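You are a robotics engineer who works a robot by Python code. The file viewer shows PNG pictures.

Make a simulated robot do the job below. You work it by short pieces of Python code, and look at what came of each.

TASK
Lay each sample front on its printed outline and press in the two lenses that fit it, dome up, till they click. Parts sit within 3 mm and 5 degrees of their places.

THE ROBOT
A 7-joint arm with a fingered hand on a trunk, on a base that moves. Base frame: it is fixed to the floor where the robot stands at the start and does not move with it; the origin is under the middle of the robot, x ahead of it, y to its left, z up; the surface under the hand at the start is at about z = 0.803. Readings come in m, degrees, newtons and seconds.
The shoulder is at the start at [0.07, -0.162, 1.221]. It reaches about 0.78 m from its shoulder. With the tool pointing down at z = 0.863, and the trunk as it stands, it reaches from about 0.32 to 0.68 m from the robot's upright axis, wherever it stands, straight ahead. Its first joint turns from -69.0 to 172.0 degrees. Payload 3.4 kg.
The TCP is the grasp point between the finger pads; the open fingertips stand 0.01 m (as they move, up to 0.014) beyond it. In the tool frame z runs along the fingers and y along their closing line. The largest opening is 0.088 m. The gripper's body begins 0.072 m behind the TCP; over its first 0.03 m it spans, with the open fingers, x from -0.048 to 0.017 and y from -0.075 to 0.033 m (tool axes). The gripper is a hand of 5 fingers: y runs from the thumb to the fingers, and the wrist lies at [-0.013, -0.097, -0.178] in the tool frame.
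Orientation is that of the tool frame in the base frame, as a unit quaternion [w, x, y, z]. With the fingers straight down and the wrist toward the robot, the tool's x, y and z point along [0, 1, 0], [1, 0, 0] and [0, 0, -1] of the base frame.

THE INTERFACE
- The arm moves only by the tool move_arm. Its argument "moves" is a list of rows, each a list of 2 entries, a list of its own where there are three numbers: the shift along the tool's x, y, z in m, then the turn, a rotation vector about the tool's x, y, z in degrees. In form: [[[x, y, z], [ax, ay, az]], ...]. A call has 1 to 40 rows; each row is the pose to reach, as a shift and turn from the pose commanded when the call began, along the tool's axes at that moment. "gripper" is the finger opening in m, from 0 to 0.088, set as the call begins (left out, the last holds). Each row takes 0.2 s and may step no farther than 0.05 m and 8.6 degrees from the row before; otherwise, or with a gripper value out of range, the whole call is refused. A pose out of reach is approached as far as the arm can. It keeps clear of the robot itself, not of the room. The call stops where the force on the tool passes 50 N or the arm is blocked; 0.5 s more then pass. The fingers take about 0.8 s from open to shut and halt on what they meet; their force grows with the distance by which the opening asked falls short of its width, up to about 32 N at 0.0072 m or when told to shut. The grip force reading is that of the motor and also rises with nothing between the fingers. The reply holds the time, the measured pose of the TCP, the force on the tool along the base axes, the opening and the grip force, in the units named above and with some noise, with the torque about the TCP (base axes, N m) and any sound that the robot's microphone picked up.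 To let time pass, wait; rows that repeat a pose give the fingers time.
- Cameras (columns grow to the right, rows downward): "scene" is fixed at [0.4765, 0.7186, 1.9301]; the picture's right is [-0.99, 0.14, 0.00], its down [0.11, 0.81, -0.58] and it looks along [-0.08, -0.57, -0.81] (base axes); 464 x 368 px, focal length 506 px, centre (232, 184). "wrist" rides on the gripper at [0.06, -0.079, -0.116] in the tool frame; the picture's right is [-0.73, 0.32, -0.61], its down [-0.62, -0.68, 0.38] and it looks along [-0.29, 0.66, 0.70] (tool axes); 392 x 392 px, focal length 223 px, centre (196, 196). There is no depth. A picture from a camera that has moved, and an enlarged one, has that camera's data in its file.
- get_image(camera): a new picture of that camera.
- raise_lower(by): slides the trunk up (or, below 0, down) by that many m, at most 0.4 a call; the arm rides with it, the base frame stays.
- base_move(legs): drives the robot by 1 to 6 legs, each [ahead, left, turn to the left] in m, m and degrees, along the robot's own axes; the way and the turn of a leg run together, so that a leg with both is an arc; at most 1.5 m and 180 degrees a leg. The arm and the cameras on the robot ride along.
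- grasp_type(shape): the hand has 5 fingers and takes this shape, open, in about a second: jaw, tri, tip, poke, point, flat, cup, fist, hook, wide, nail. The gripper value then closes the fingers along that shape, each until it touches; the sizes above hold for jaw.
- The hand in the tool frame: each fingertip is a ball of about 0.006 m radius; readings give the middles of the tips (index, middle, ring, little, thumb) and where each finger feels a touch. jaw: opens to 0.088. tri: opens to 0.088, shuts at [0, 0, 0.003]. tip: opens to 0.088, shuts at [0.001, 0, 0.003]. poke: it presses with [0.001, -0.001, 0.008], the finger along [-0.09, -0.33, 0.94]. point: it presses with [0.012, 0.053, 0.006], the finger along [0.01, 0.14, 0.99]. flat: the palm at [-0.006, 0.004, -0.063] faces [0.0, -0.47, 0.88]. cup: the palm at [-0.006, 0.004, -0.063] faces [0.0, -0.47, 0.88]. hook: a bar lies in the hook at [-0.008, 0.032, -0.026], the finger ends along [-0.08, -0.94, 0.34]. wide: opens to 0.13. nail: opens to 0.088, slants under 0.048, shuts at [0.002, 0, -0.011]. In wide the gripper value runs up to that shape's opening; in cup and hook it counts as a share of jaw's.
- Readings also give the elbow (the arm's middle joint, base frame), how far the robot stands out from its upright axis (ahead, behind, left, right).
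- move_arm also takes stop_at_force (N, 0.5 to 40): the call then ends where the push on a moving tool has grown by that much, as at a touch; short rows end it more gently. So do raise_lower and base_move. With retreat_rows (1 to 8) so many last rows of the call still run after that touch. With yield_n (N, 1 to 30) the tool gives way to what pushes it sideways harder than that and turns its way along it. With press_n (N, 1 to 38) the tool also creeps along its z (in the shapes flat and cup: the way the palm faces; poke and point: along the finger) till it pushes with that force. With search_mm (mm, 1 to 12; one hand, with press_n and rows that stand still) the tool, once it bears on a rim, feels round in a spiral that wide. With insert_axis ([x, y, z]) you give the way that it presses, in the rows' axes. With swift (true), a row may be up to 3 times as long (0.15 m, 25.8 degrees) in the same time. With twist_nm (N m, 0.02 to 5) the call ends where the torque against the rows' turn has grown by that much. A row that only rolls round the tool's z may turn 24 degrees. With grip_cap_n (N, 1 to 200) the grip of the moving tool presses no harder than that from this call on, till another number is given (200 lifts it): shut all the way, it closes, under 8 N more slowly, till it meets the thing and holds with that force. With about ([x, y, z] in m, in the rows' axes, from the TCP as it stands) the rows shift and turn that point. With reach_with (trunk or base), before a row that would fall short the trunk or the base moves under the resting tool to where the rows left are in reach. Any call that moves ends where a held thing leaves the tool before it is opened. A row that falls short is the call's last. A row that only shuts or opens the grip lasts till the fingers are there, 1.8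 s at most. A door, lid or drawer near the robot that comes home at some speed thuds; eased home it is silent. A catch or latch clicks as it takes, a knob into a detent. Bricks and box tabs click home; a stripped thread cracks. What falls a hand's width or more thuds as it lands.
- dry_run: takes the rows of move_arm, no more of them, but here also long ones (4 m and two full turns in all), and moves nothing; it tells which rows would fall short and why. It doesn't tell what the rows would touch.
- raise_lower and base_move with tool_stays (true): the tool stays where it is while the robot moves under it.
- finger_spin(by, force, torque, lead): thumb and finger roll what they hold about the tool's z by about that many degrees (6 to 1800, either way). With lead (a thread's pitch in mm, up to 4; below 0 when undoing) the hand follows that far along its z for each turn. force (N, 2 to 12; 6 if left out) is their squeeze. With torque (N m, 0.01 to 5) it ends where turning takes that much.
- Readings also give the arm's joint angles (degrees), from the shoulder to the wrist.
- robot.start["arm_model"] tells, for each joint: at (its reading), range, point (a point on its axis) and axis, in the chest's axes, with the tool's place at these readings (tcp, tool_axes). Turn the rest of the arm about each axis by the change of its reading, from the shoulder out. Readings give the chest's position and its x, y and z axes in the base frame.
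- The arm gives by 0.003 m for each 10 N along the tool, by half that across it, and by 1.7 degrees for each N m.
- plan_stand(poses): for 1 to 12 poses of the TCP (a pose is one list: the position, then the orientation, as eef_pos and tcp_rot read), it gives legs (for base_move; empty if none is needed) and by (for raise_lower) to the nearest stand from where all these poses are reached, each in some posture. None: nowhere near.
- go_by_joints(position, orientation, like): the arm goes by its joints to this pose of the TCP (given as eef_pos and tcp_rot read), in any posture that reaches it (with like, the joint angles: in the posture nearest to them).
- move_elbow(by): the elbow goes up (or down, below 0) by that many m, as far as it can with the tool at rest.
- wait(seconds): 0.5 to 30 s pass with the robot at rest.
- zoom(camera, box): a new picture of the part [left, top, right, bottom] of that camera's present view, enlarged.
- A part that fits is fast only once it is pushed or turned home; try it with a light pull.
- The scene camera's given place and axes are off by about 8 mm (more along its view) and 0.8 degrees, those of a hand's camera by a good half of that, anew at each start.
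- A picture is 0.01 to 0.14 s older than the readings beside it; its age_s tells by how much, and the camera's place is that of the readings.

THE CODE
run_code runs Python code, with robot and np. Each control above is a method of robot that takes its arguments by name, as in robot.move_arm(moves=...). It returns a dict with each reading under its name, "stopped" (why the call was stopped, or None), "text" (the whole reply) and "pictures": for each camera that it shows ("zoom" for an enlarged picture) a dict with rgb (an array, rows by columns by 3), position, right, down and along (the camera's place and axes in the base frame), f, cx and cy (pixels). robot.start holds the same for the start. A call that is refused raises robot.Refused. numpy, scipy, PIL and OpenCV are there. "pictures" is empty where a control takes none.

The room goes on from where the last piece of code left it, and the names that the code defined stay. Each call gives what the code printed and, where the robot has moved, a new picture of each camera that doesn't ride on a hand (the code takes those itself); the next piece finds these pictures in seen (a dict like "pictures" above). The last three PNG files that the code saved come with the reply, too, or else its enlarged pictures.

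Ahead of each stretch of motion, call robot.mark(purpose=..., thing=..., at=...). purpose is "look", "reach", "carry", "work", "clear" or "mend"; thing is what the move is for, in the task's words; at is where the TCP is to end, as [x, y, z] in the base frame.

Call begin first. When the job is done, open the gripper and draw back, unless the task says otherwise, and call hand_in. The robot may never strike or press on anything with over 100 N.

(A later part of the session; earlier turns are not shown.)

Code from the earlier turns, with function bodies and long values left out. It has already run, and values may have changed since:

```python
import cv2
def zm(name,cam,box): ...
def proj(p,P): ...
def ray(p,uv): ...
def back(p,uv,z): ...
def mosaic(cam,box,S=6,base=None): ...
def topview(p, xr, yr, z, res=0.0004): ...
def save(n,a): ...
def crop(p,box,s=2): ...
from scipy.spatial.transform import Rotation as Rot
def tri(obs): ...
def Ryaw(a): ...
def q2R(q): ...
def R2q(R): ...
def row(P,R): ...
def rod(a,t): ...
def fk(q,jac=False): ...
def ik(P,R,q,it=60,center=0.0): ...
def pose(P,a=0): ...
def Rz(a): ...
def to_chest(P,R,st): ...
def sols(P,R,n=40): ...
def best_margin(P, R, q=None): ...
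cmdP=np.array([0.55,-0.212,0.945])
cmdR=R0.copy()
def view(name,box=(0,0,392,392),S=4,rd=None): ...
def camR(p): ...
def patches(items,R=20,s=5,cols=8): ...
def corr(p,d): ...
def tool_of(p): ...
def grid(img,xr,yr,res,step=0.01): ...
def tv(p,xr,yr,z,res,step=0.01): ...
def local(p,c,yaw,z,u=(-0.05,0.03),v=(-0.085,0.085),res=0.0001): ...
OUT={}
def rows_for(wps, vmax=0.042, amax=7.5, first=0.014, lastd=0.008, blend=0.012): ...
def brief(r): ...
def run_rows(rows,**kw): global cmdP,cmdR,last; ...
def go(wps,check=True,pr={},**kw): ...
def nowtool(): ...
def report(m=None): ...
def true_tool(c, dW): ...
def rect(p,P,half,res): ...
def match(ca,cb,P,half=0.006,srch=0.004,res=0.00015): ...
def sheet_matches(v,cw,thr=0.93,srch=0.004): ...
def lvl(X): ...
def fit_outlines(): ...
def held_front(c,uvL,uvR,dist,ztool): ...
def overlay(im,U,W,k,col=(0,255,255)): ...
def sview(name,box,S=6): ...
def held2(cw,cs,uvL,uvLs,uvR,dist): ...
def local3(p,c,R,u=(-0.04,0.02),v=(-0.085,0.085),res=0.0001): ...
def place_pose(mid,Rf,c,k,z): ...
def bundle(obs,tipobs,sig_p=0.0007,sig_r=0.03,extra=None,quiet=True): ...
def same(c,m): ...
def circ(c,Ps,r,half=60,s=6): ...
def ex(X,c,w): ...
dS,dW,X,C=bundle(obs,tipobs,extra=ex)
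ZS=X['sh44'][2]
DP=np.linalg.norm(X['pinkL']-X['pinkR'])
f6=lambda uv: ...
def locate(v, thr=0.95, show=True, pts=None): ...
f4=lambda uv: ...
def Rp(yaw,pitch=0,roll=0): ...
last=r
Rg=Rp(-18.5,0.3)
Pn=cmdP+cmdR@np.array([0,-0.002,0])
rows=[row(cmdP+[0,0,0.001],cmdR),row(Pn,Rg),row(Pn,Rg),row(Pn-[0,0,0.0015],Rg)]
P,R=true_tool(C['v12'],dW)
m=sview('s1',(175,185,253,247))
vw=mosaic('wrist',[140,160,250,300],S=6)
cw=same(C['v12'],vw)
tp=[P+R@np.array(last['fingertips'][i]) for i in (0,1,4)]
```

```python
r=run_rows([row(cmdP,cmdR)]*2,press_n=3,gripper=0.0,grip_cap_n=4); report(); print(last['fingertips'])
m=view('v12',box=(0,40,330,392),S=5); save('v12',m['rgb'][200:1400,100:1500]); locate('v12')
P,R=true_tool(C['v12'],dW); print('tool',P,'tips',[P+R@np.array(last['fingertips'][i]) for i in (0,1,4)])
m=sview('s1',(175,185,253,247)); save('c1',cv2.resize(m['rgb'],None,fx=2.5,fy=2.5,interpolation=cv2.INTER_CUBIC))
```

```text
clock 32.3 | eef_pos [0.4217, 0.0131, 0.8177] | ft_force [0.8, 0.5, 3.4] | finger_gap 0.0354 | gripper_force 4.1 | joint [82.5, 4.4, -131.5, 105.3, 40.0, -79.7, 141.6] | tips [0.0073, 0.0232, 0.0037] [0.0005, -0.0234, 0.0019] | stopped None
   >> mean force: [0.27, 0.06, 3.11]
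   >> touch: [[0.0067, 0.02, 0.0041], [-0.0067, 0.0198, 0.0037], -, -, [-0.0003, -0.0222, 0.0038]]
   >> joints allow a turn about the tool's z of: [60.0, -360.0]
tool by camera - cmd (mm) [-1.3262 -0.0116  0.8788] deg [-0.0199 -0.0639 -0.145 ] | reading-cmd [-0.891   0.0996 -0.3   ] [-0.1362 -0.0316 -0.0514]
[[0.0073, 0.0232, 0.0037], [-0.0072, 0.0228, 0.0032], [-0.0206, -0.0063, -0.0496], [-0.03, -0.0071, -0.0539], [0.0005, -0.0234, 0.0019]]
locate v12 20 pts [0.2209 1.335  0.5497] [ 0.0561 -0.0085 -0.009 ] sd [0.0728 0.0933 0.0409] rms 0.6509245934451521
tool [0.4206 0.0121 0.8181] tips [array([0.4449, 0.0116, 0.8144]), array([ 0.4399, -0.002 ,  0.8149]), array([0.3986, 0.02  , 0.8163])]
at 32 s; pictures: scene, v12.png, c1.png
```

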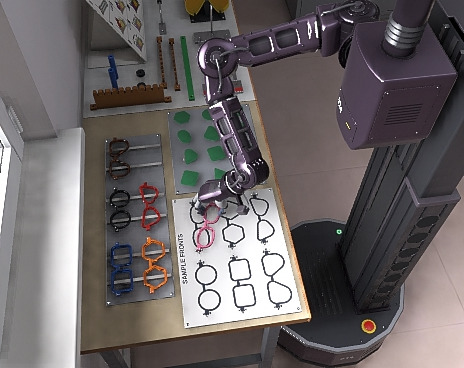

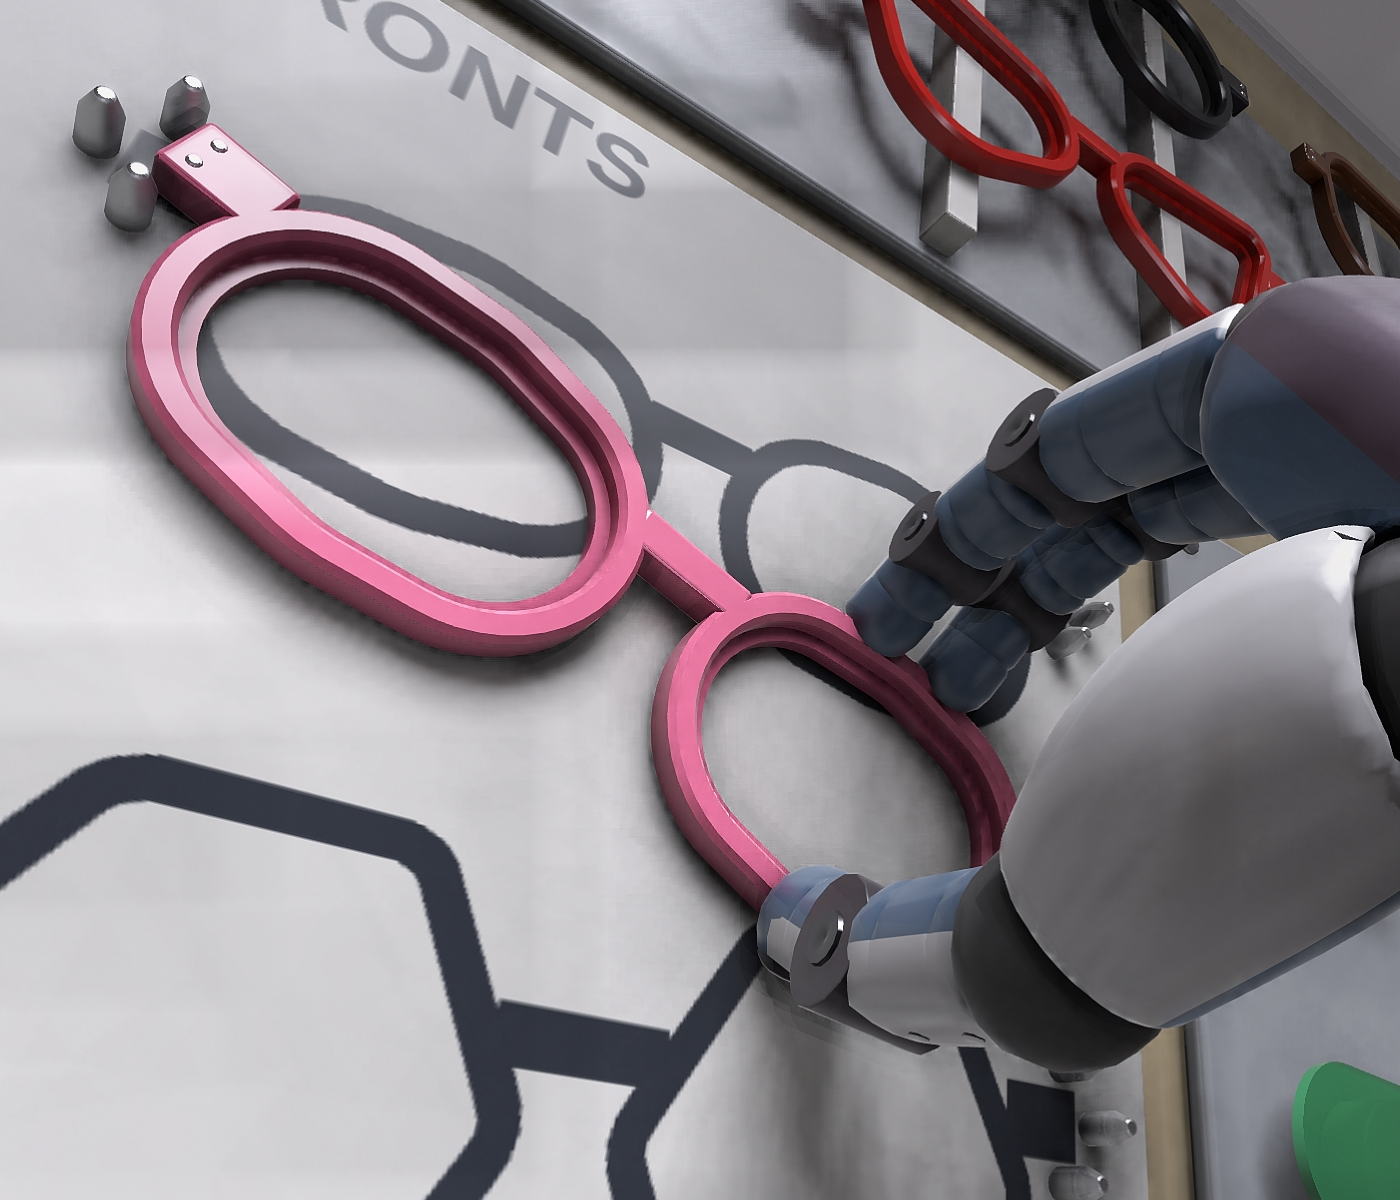

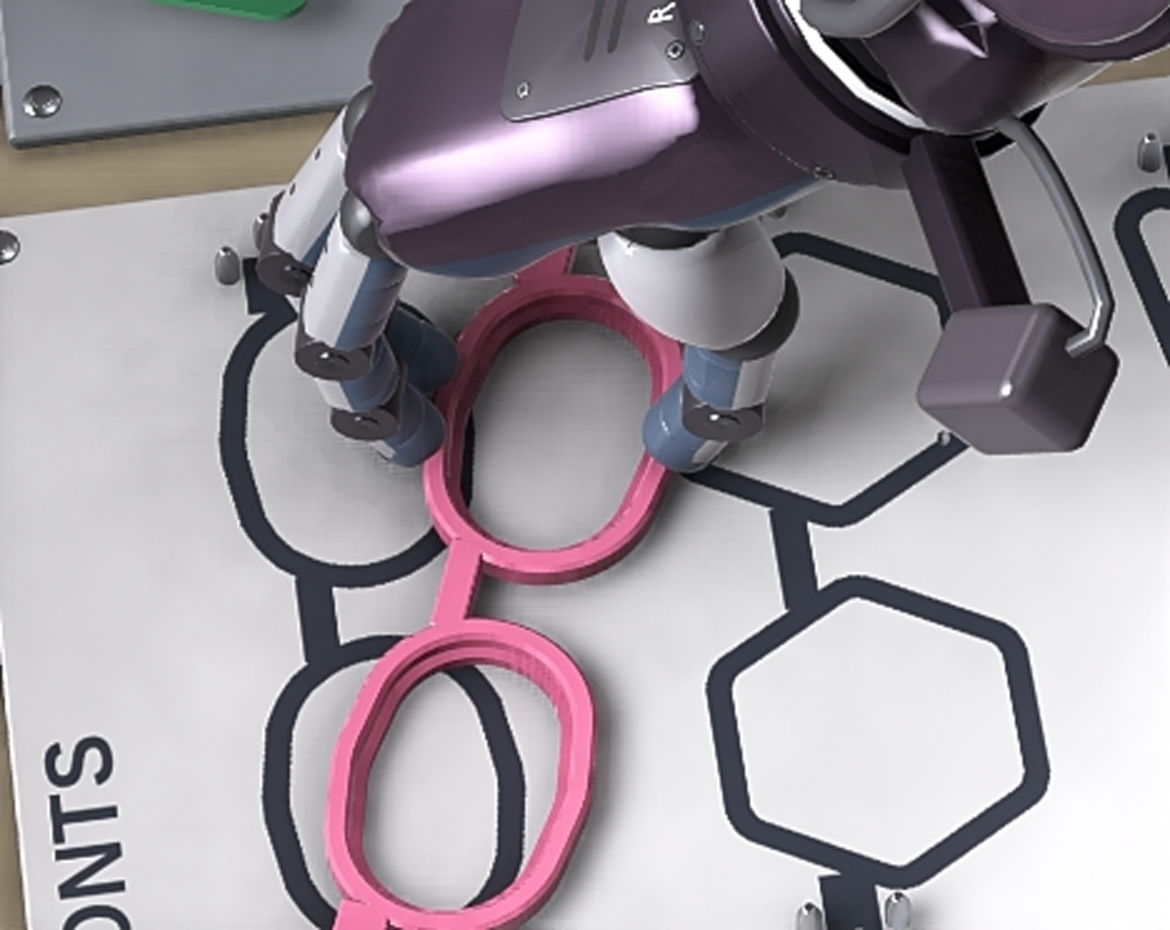

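```python
go([(cmdP+[0,0,0.0125],cmdR)],pr=dict(first=0.003,lastd=0.004)); report(); print(last['fingertips'])
m=view('v13',box=(0,40,330,392),S=5); save('v13',m['rgb'][200:1400,100:1500]); locate('v13')
m=sview('s1',(170,190,248,252)); save('c1',cv2.resize(m['rgb'],None,fx=3,fy=3,interpolation=cv2.INTER_CUBIC))
```

```text
clock 33.5 | eef_pos [0.4207, 0.0131, 0.8293] | ft_force [0.4, 0.4, -0.1] | finger_gap 0.0298 | gripper_force 3.8 | joint [83.8, 5.0, -130.5, 107.3, 40.9, -80.7, 141.3] | tips [0.0083, 0.0216, 0.0035] [0.0002, -0.0223, 0.0025] | stopped None
   >> touch: [[0.0069, 0.0195, 0.0047], [-0.0069, 0.0186, 0.0039], -, -, [-0.004, -0.0239, 0.009]]
   >> joints allow a turn about the tool's z of: [60.0, -360.0]
tool by camera - cmd (mm) [-0.9372 -1.0012 -0.7929] deg [-0.1323 -0.031  -0.1057] | reading-cmd [-1.891   0.0996 -1.2   ] [-0.0432  0.0354 -0.0516]
[[0.0083, 0.0216, 0.0035], [-0.0071, 0.0217, 0.0026], [-0.0208, -0.0051, -0.0531], [-0.0296, -0.0059, -0.0565], [0.0002, -0.0223, 0.0025]]
locate v13 20 pts [-0.4487  2.1309 -0.5826] [ 0.009  -0.0187  0.0171] sd [0.0802 0.0786 0.0461] rms 0.49748602730914154
at 33 s; pictures: scene, v13.png, c1.png
```

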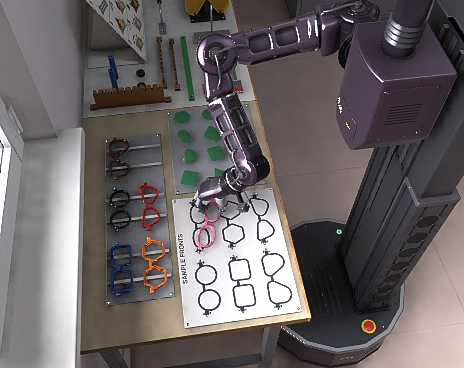

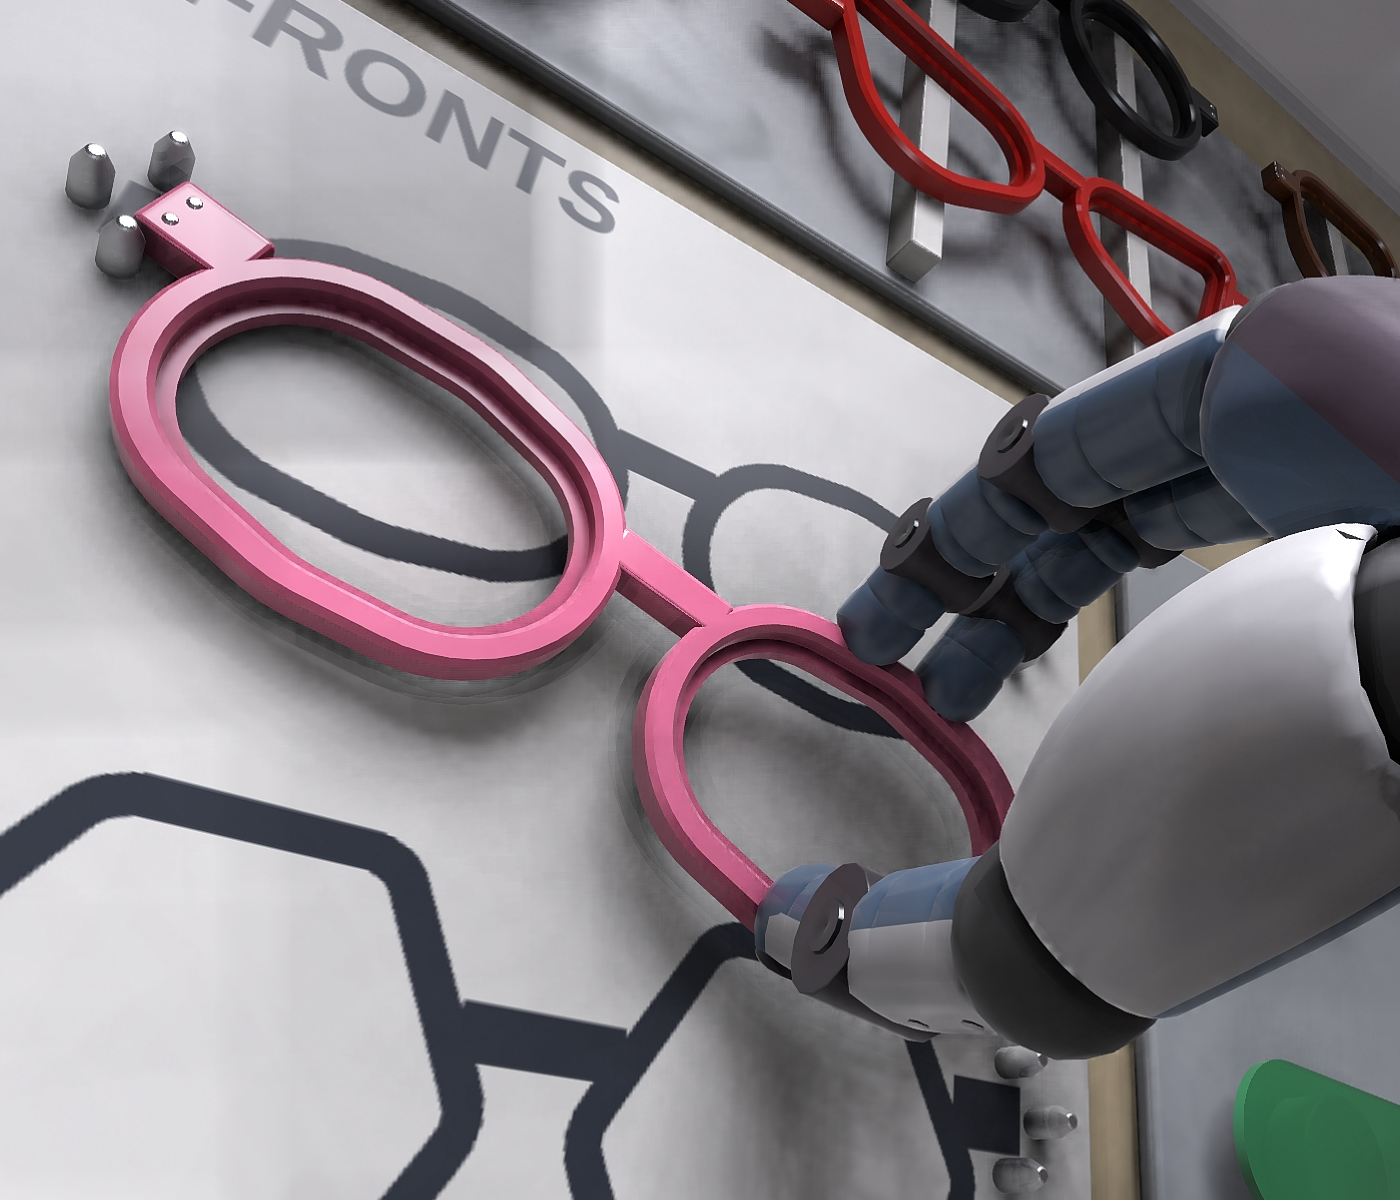

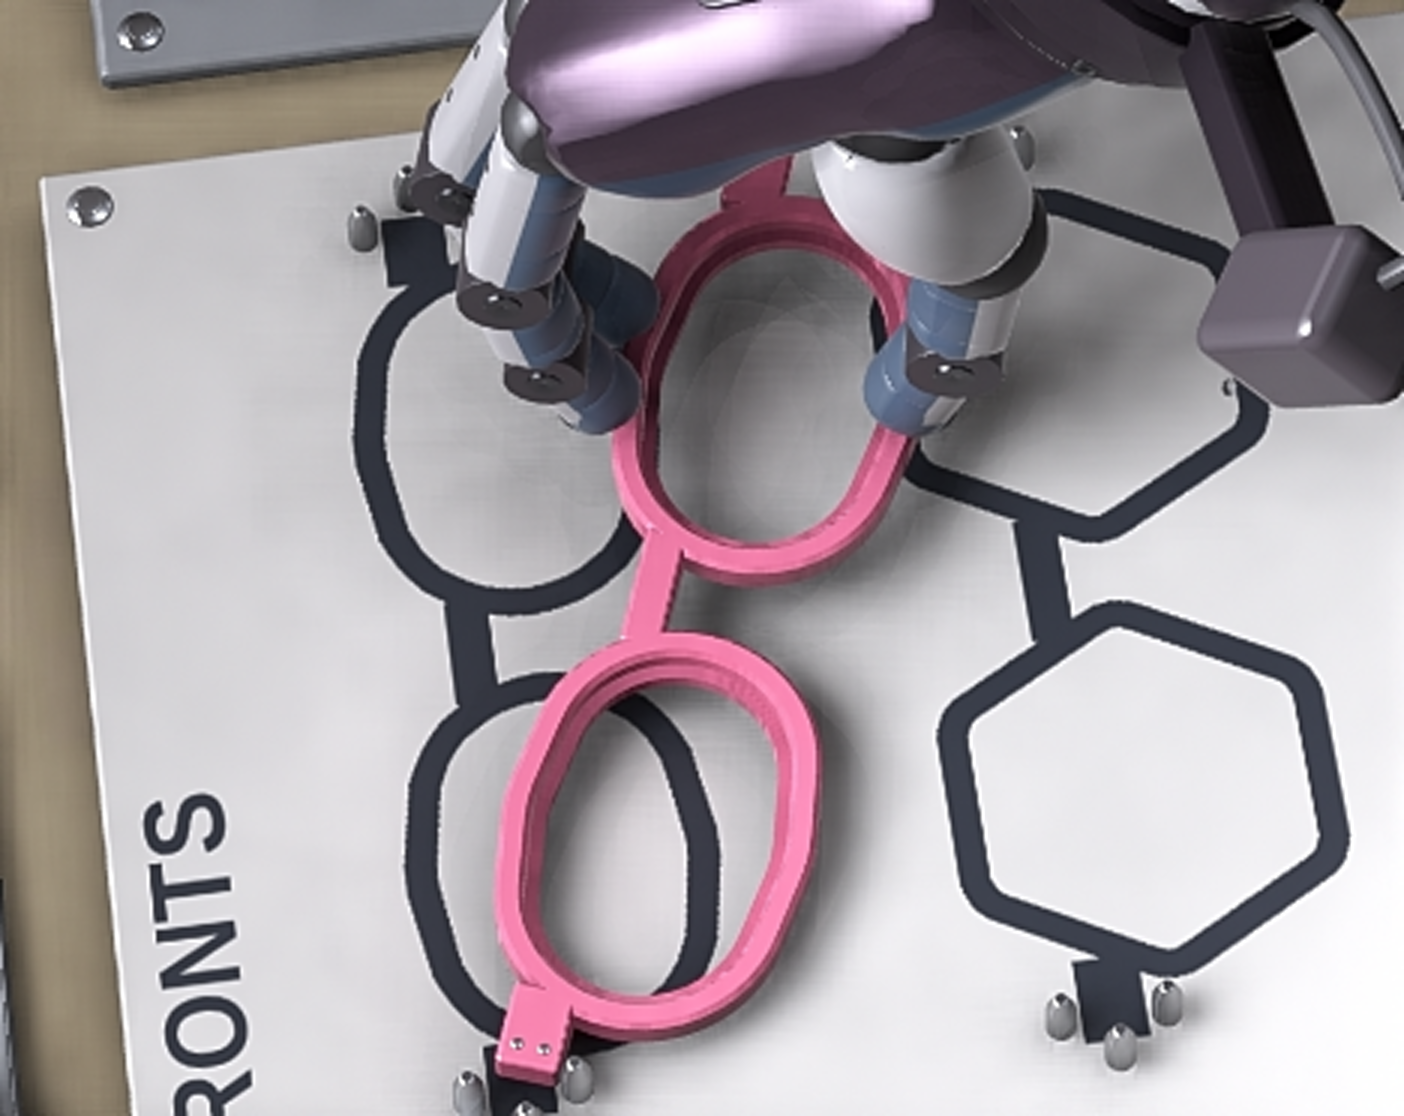

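```python
def triw(cw,cs,a,b):
    Q,e=tri([(cw,np.array(a,float)),(cs,np.array(b,float))]); return Q,e[0]*1e3
Lq,e=triw(C['v13'],C['s1'],(182.5+100,211+200),(530.5/3,1046.5/3)); print('L',Lq,e)
Bq,e=triw(C['v13'],C['s1'],(732+100,612+200),(652/3,528/3)); print('bridge right far corner',Bq,e)
B2,e=triw(C['v13'],C['s1'],(627+100,533+200),(624/3,637/3)); print('bridge left far corner',B2,e)
d=Lq-Bq; roll=np.degrees(np.arcsin(d[2]/np.linalg.norm(d))); print(np.linalg.norm(d),roll)
yaw=np.degrees(np.arctan2(-d[0],d[1]))-np.degrees(np.arctan2(0.0023,0.0805)); print(yaw)
ims=[]
for pitch in (0,):
    Rf=Rot.from_euler('ZXY',[yaw,roll,pitch],degrees=True).as_matrix(); mid=Lq-Rf[:,1]*DP/2
    ims.append(overlay(*local3(C['v13'],mid,Rf),'oval')); ims.append(overlay(*local3(C['s1'],mid,Rf),'oval'))
save('c1',np.vstack(ims)); print(mid,'R',Lq-Rf[:,1]*DP)
```

```text
L [0.4621 0.111  0.8177] 0.03473609679401822
bridge right far corner [0.4361 0.0349 0.824 ] 0.10821286085269899
bridge left far corner [0.4421 0.0512 0.8226] 0.07347574803751747
0.080685364462742 -4.477602769189933
-20.435198701969775
[0.4372 0.0442 0.8233] R [ 0.4123 -0.0226  0.8289]
at 33 s; pictures: c1.png
```

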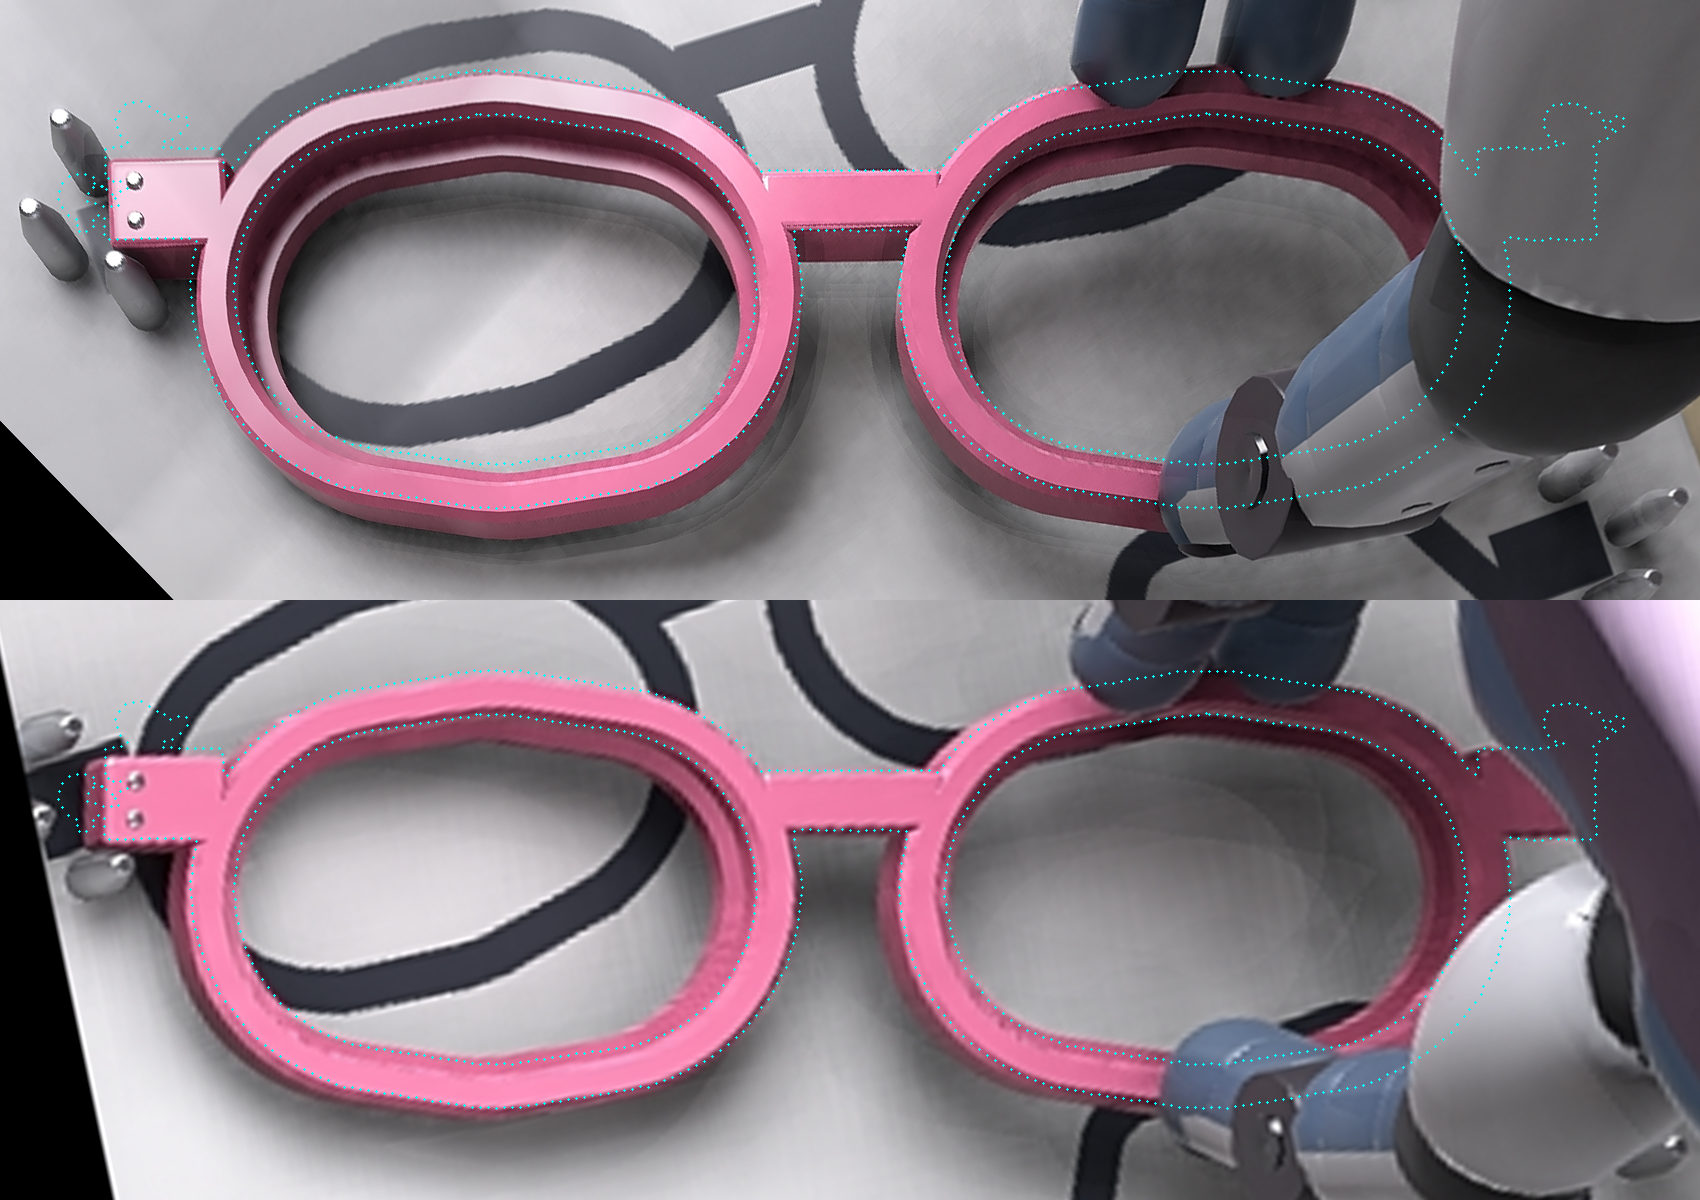

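```python
P,R=true_tool(C['v13'],dW); Lt=np.r_[OUT['oval'][0]+Rz(OUT['oval'][1])[:2,:2]@[0,DP/2-0.0002],Lq[2]]
rows=[]
for s in (0.1,0.28,0.52,0.76,0.92,1.0):
    Rr=Rz(20.3*s); Pn=Lq+(Lt-Lq)*s**1.5+Rr@(P-Lq); rows.append(row(cmdP+Pn-P,Rr@cmdR))
print(robot.dry_run(moves=rows)['text'][:200])
run_rows(rows); report(); print(last['fingertips'])
m=view('v13',box=(0,40,330,392),S=5); save('v13',m['rgb'][200:1400,100:1500]); locate('v13')
m=sview('s1',(160,185,238,252)); save('c1',cv2.resize(m['rgb'],None,fx=3,fy=3,interpolation=cv2.INTER_CUBIC))
```

```text
every row is in reach
fingertips at the last pose, as now bent (base frame): [[0.481, 0.017, 0.826], [0.481, 0.002, 0.827], [0.457, -0.013, 0.883], [0.455, -0.022, 0.887], [0.438, 0.008, 0.827]]
clock 34.2 | eef_pos [0.4232, 0.0129, 0.8287] | ft_force [0.1, 0.5, 0.7] | finger_gap 0.0158 | gripper_force 0.0 | joint [83.7, 5.3, -130.4, 107.1, 40.6, -80.3, 140.7] | tips [0.0068, 0.0118, 0.0031] [-0.0002, -0.0144, 0.0022] | stopped stopped in row 2: the held thing left the tool; the commanded pose is now the measured one
   >> joints allow a turn about the tool's z of: [60.0, -360.0]
   >> stopped in row 2: the held thing left the tool; the commanded pose is now the measured one
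tool by camera - cmd (mm) [-38.5193   3.6365  -1.9439] deg [  0.0429   0.0675 -19.9051] | reading-cmd [-37.501    4.8764  -1.8   ] [  0.0324   0.1101 -19.8717]
[[0.0068, 0.0118, 0.0031], [-0.0066, 0.0135, 0.0036], [-0.0205, -0.0056, -0.0456], [-0.0297, -0.0073, -0.0526], [-0.0002, -0.0144, 0.0022]]
locate v13 22 pts [-0.5032  1.2489 -0.8054] [-0.0118 -0.0009 -0.0086] sd [0.0669 0.0778 0.0395] rms 0.3586501434710399
at 35 s; pictures: scene, v13.png, c1.png
```

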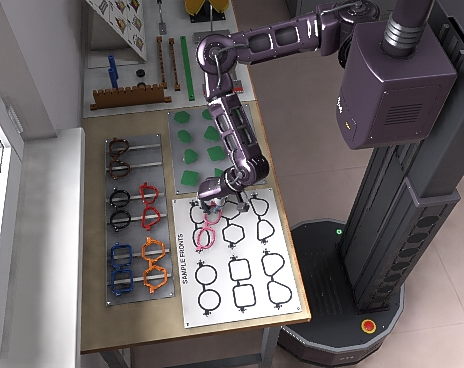

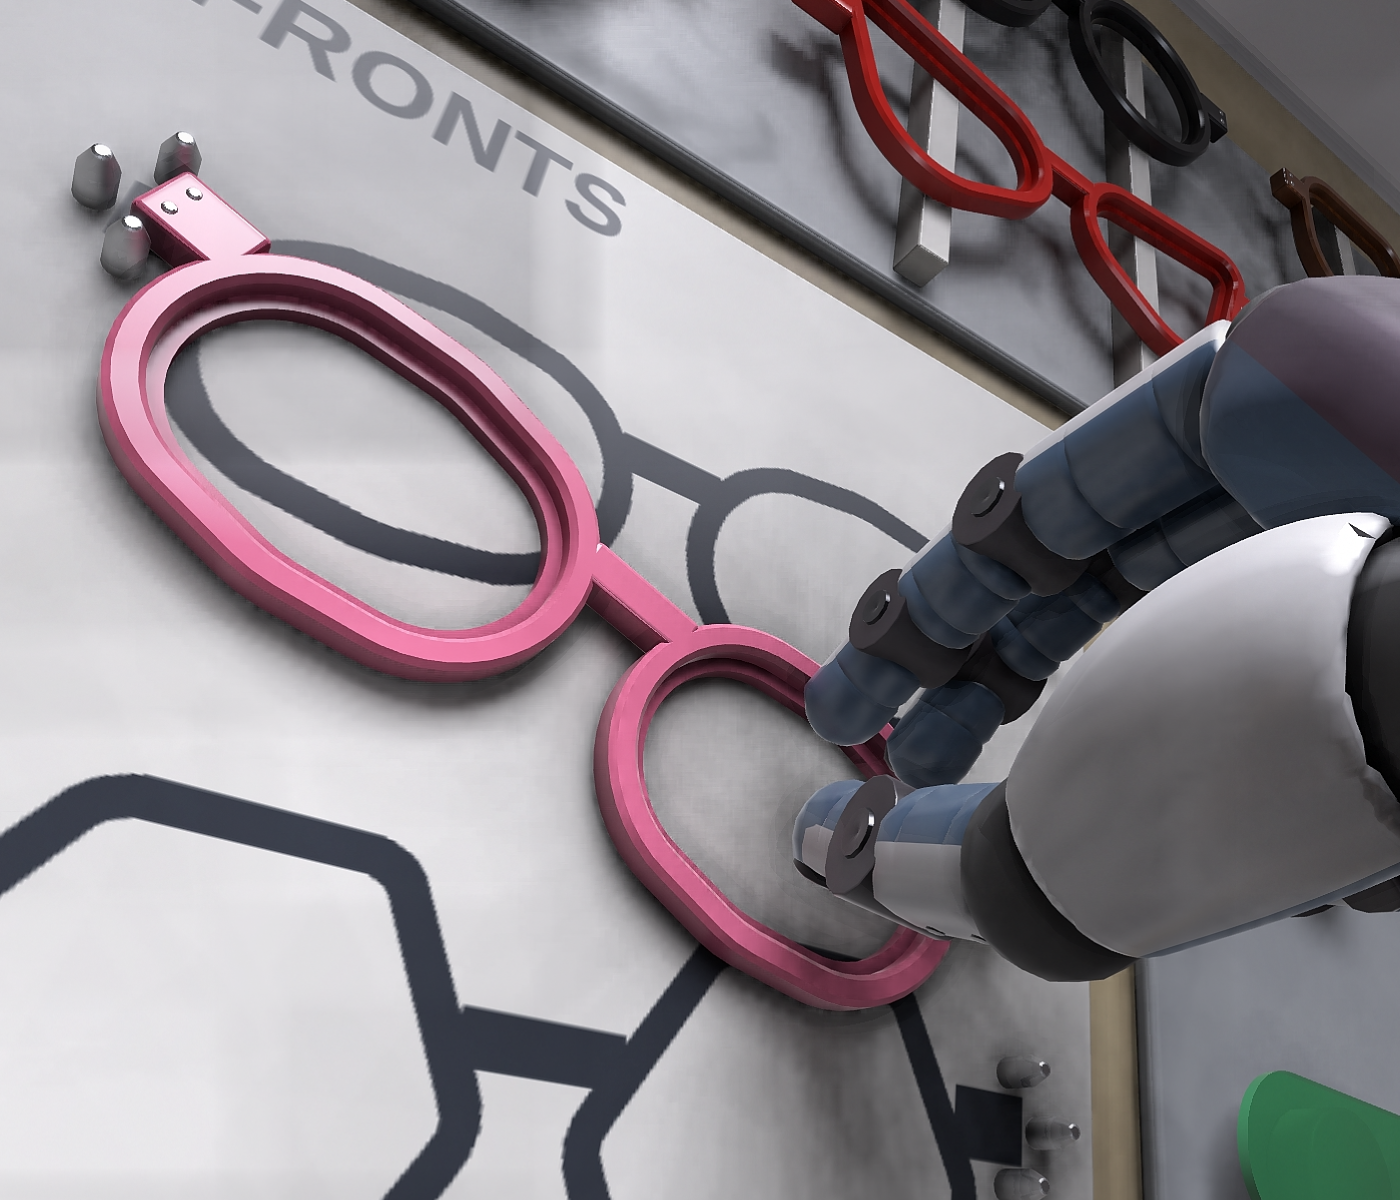

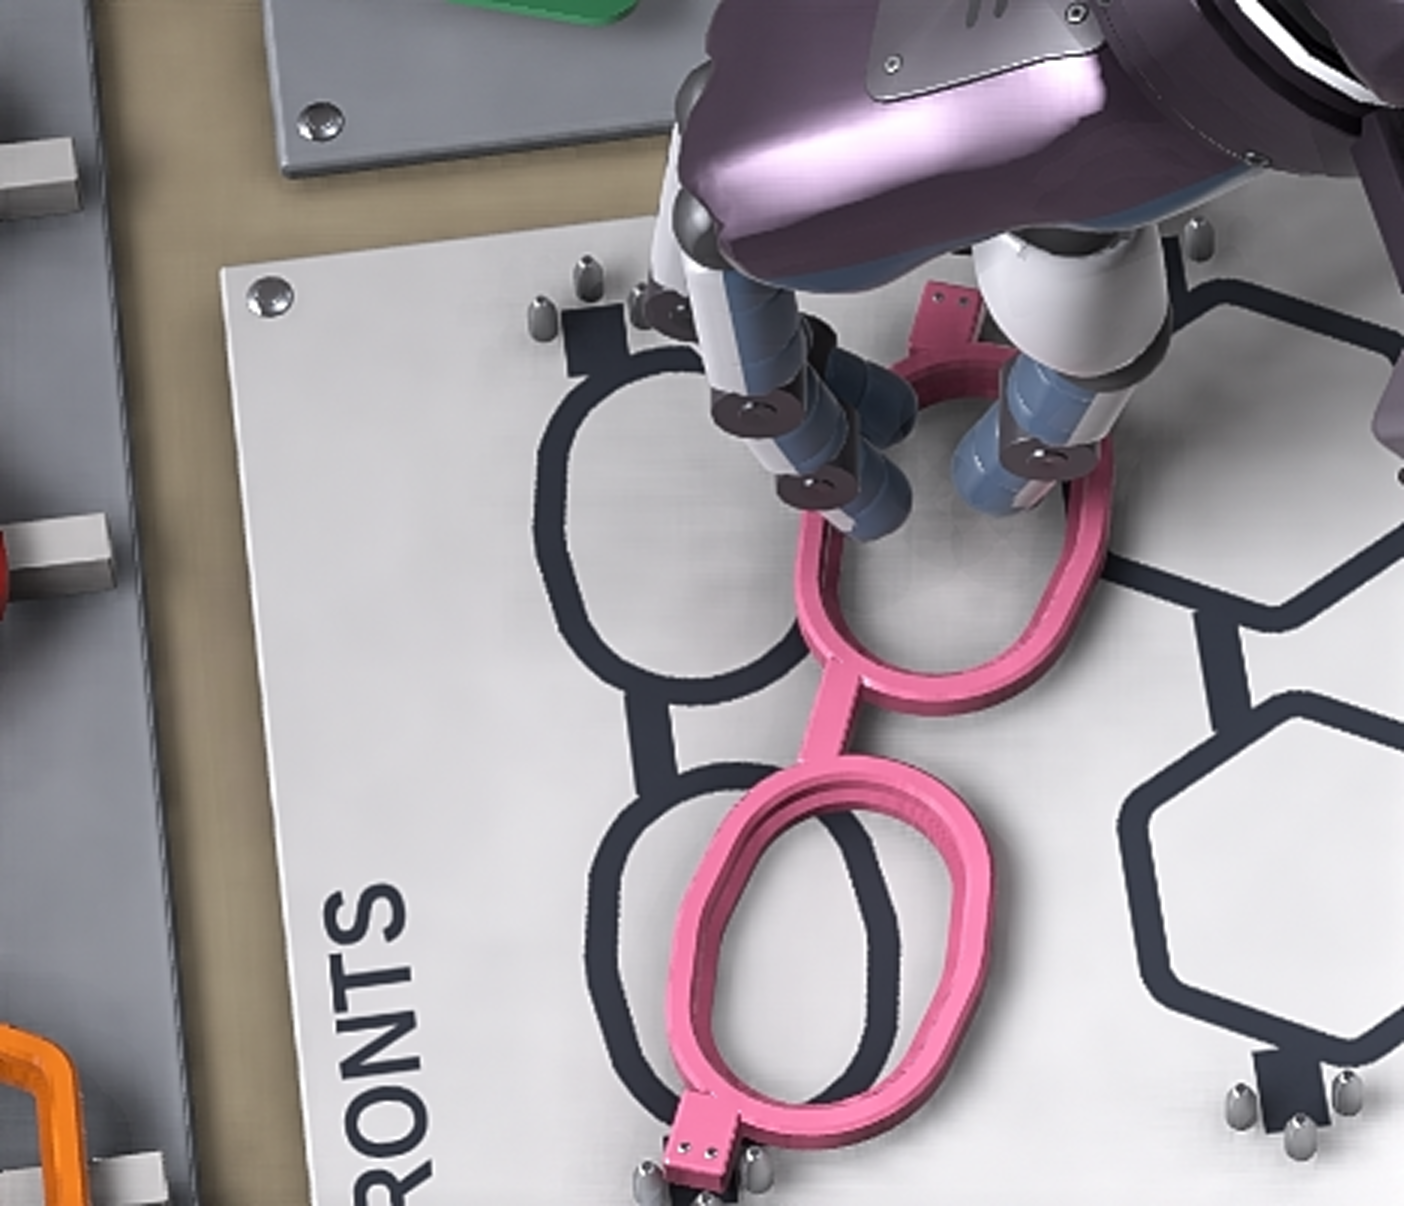

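```python
def resync():
    global cmdP,cmdR
    cmdP=np.array(last['eef_pos']); R=tool_of(robot.get_image(camera='wrist')['pictures']['wrist'])[1]
    cmdR=R
resync()
Lq=back(C['v13'],np.array([182+100,200.5+200]),ZS+0.0063); Rq=back(C['s1'],np.array([950,298.5])/3,ZS+0.0063); Ls=back(C['s1'],np.array([697,1150])/3,ZS+0.0063)
mid=(Lq+Rq)/2; d=Lq-Rq; yaw=np.degrees(np.arctan2(-d[0],d[1])); print(Lq,Ls,Rq,np.linalg.norm(d),mid,yaw)
g=mid+Rz(yaw)@[-0.0089,0,0]
robot.mark(purpose='mend',thing='pink sample front',at=[float(g[0]),float(g[1]),0.812])
last=robot.grasp_type(shape='nail'); print(last['fingertips'])
go([([g[0],g[1],0.833],Rp(yaw+90))],gripper=0.032,pr=dict(first=0.02,lastd=0.014)); report(); print(last['fingertips'])
m=view('v14',box=(0,40,330,392),S=5); save('v14',m['rgb'][200:1600,100:1500]); 
m=sview('s1',(160,185,238,252)); save('c1',cv2.resize(m['rgb'],None,fx=3,fy=3,interpolation=cv2.INTER_CUBIC))
locate('v14');
```

```text
[0.4638 0.1122 0.8169] [0.4641 0.1124 0.8169] [ 0.4125 -0.0212  0.8169] 0.14299371533733338 [0.4382 0.0455 0.8169] -21.021918094088218
[[0.0008, 0.0488, 0.0034], [-0.0078, -0.0037, -0.038], [-0.0205, -0.0056, -0.0456], [-0.0297, -0.0073, -0.0526], [-0.0007, -0.049, 0.0022]]
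clock 39.4 | eef_pos [0.4296, 0.0485, 0.8337] | ft_force [0.2, 0.0, 0.3] | finger_gap 0.0327 | gripper_force 0.1 | joint [90.4, 14.7, -136.9, 99.9, 25.7, -15.1, 69.9] | tips [0.0009, 0.0219, -0.0114] [0.0018, -0.023, -0.012] | stopped None
   >> joints allow a turn about the tool's z of: [160.0, -20.0]
tool by camera - cmd (mm) [-1.6436  0.0152  1.4368] deg [-0.0603  0.0059 -0.237 ] | reading-cmd [-0.2473 -0.191   0.7   ] [-0.1336 -0.0918 -0.1822]
[[0.0009, 0.0219, -0.0114], [-0.0073, -0.0039, -0.0395], [-0.0205, -0.0056, -0.0456], [-0.0307, -0.0067, -0.0524], [0.0018, -0.023, -0.012]]
locate v14 23 pts [-0.8317 -1.2332  0.8724] [ 0.0228  0.0317 -0.0232] sd [0.0968 0.0812 0.069 ] rms 0.35551119188884345
at 39 s; pictures: scene, v14.png, c1.png
```

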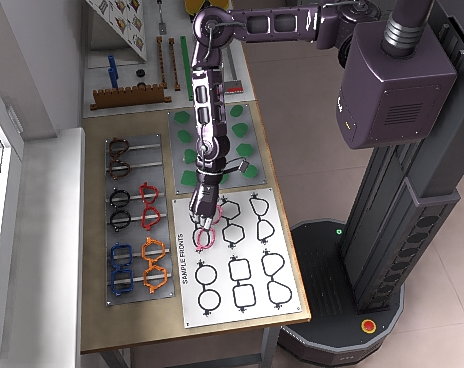

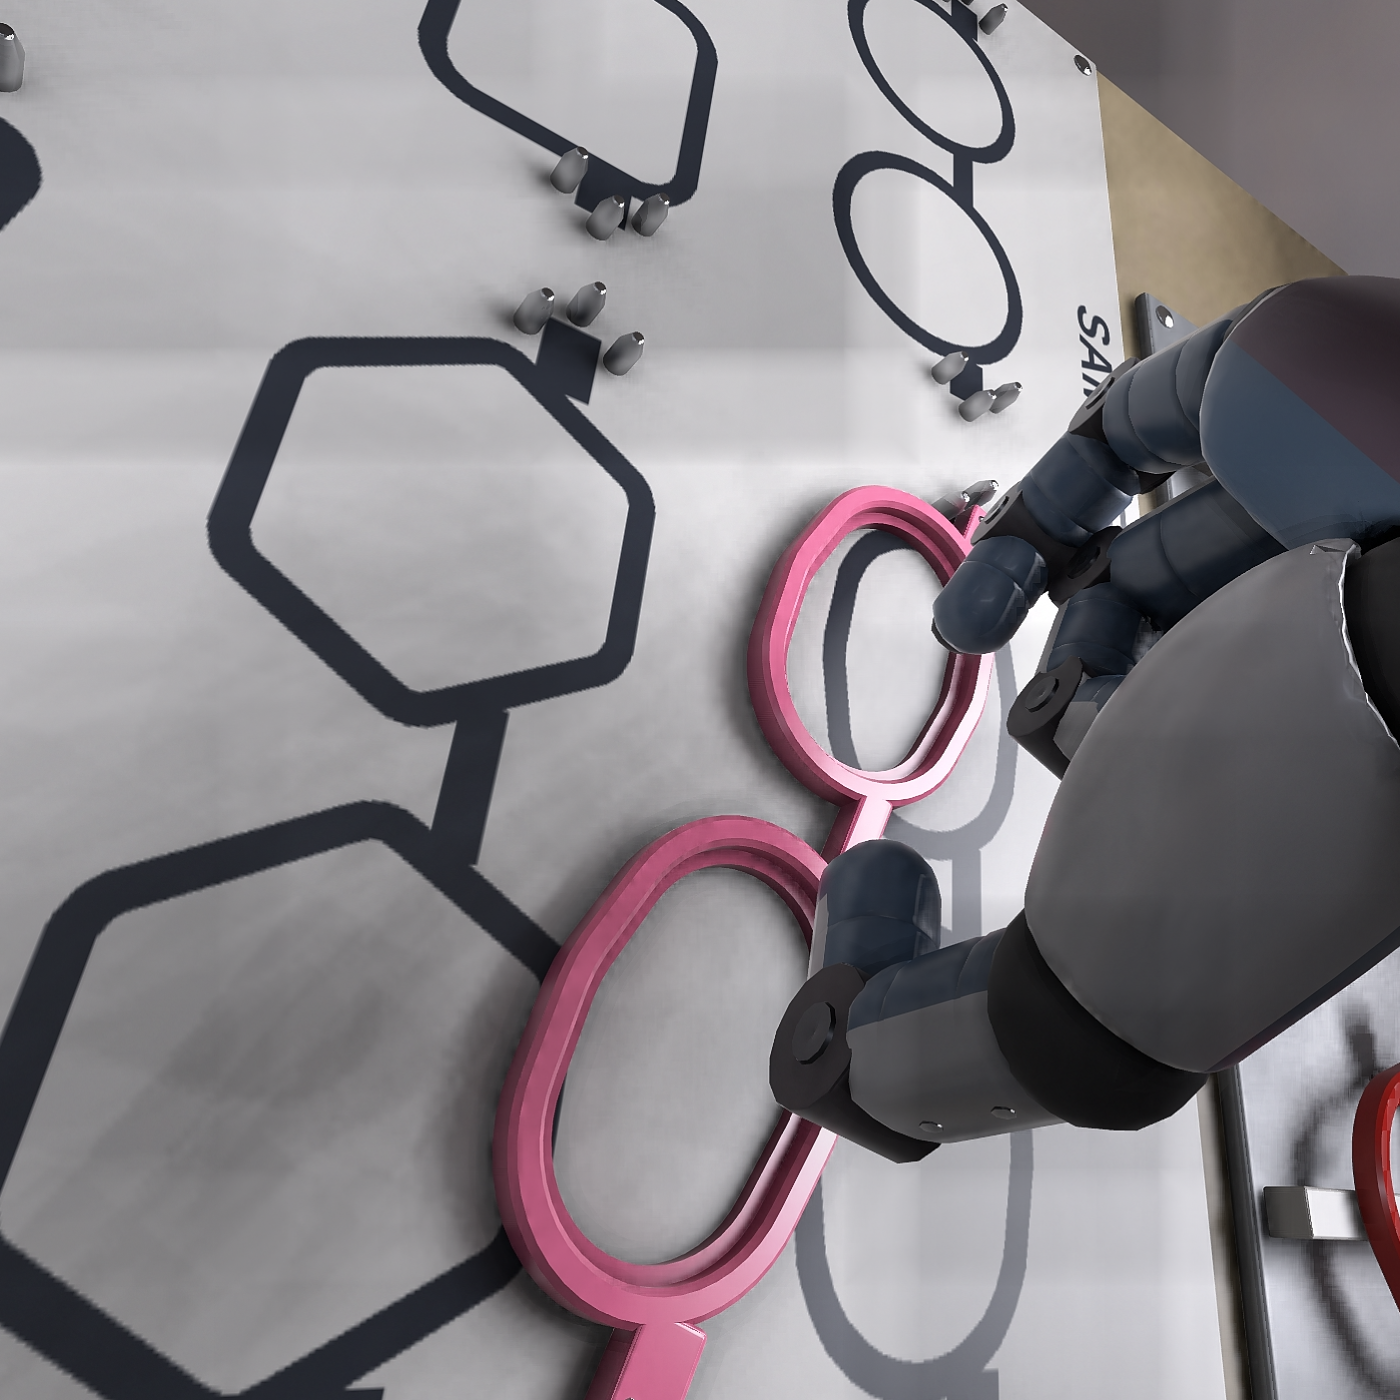

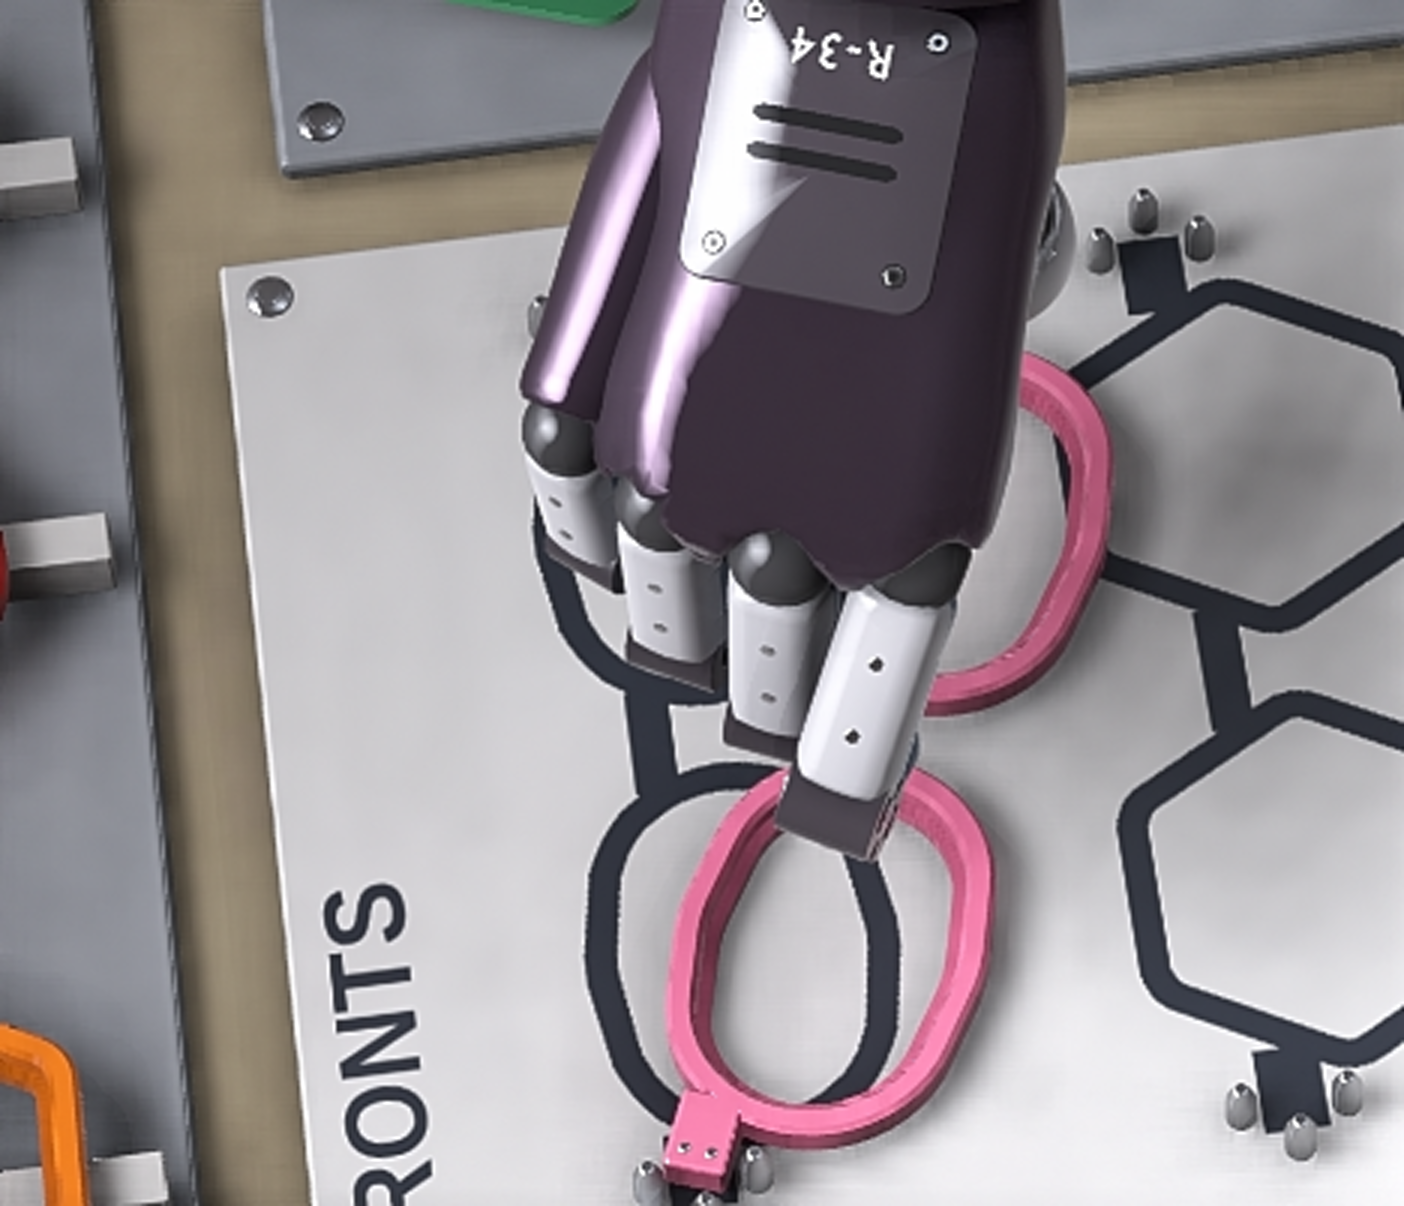

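```python
P,R=true_tool(C['v14'],dW); print(P,P-cmdP)
Pw=np.array([g[0],g[1],0.8085])-R@np.array([0.001,-0.0005,0])
go([(cmdP+(Pw-P),cmdR)],pr=dict(first=0.008,lastd=0.003))
r=run_rows([row(cmdP,cmdR)]*3,press_n=3); report(); print(last['fingertips'])
m=view('v15',box=(0,40,330,392),S=5); save('v15',m['rgb'][500:1700,400:1500]); locate('v15')
P,R=true_tool(C['v15'],dW); print('tool',P,'g',g,'tips',[P+R@np.array(last['fingertips'][i]) for i in (0,4)])
```

```text
[0.4276 0.0502 0.8339] [-0.0022  0.0015  0.0009]
clock 40.6 | eef_pos [0.4319, 0.0473, 0.8081] | ft_force [0.2, 0.5, 1.4] | finger_gap 0.0327 | gripper_force 0.1 | joint [85.8, 14.7, -136.4, 95.3, 23.9, -13.8, 68.6] | tips [0.0009, 0.0219, -0.0114] [0.0018, -0.023, -0.012] | stopped None
   >> joints allow a turn about the tool's z of: [170.0, -110.0]
clock 41.6 | eef_pos [0.4314, 0.0468, 0.8027] | ft_force [0.1, -0.6, -0.3] | finger_gap 0.0327 | gripper_force 0.1 | joint [85.1, 14.7, -136.2, 94.9, 23.6, -13.9, 68.5] | tips [0.0009, 0.0219, -0.0114] [0.0018, -0.023, -0.012] | stopped None
   >> mean force: [0.01, 0.25, -0.07]
   >> joints allow a turn about the tool's z of: [170.0, -20.0]
tool by camera - cmd (mm) [-2.5241 -1.0686 -2.5743] deg [-0.1048 -0.1053 -0.2619] | reading-cmd [-1.7742 -0.4481 -4.9339] [-0.1545 -0.2044 -0.1822]
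[[0.0009, 0.0219, -0.0114], [-0.0073, -0.0039, -0.0395], [-0.0205, -0.0056, -0.0456], [-0.0307, -0.0067, -0.0524], [0.0018, -0.023, -0.012]]
locate v15 20 pts [-0.7959 -1.2073  0.6222] [ 0.0359  0.0003 -0.0146] sd [0.0666 0.0691 0.0732] rms 0.4522421868670542
tool [0.4299 0.0476 0.8046] g [0.4298 0.0487 0.8169] tips [array([0.437 , 0.0683, 0.816 ]), array([0.4199, 0.0268, 0.8166])]
at 42 s; pictures: scene, v15.png
```

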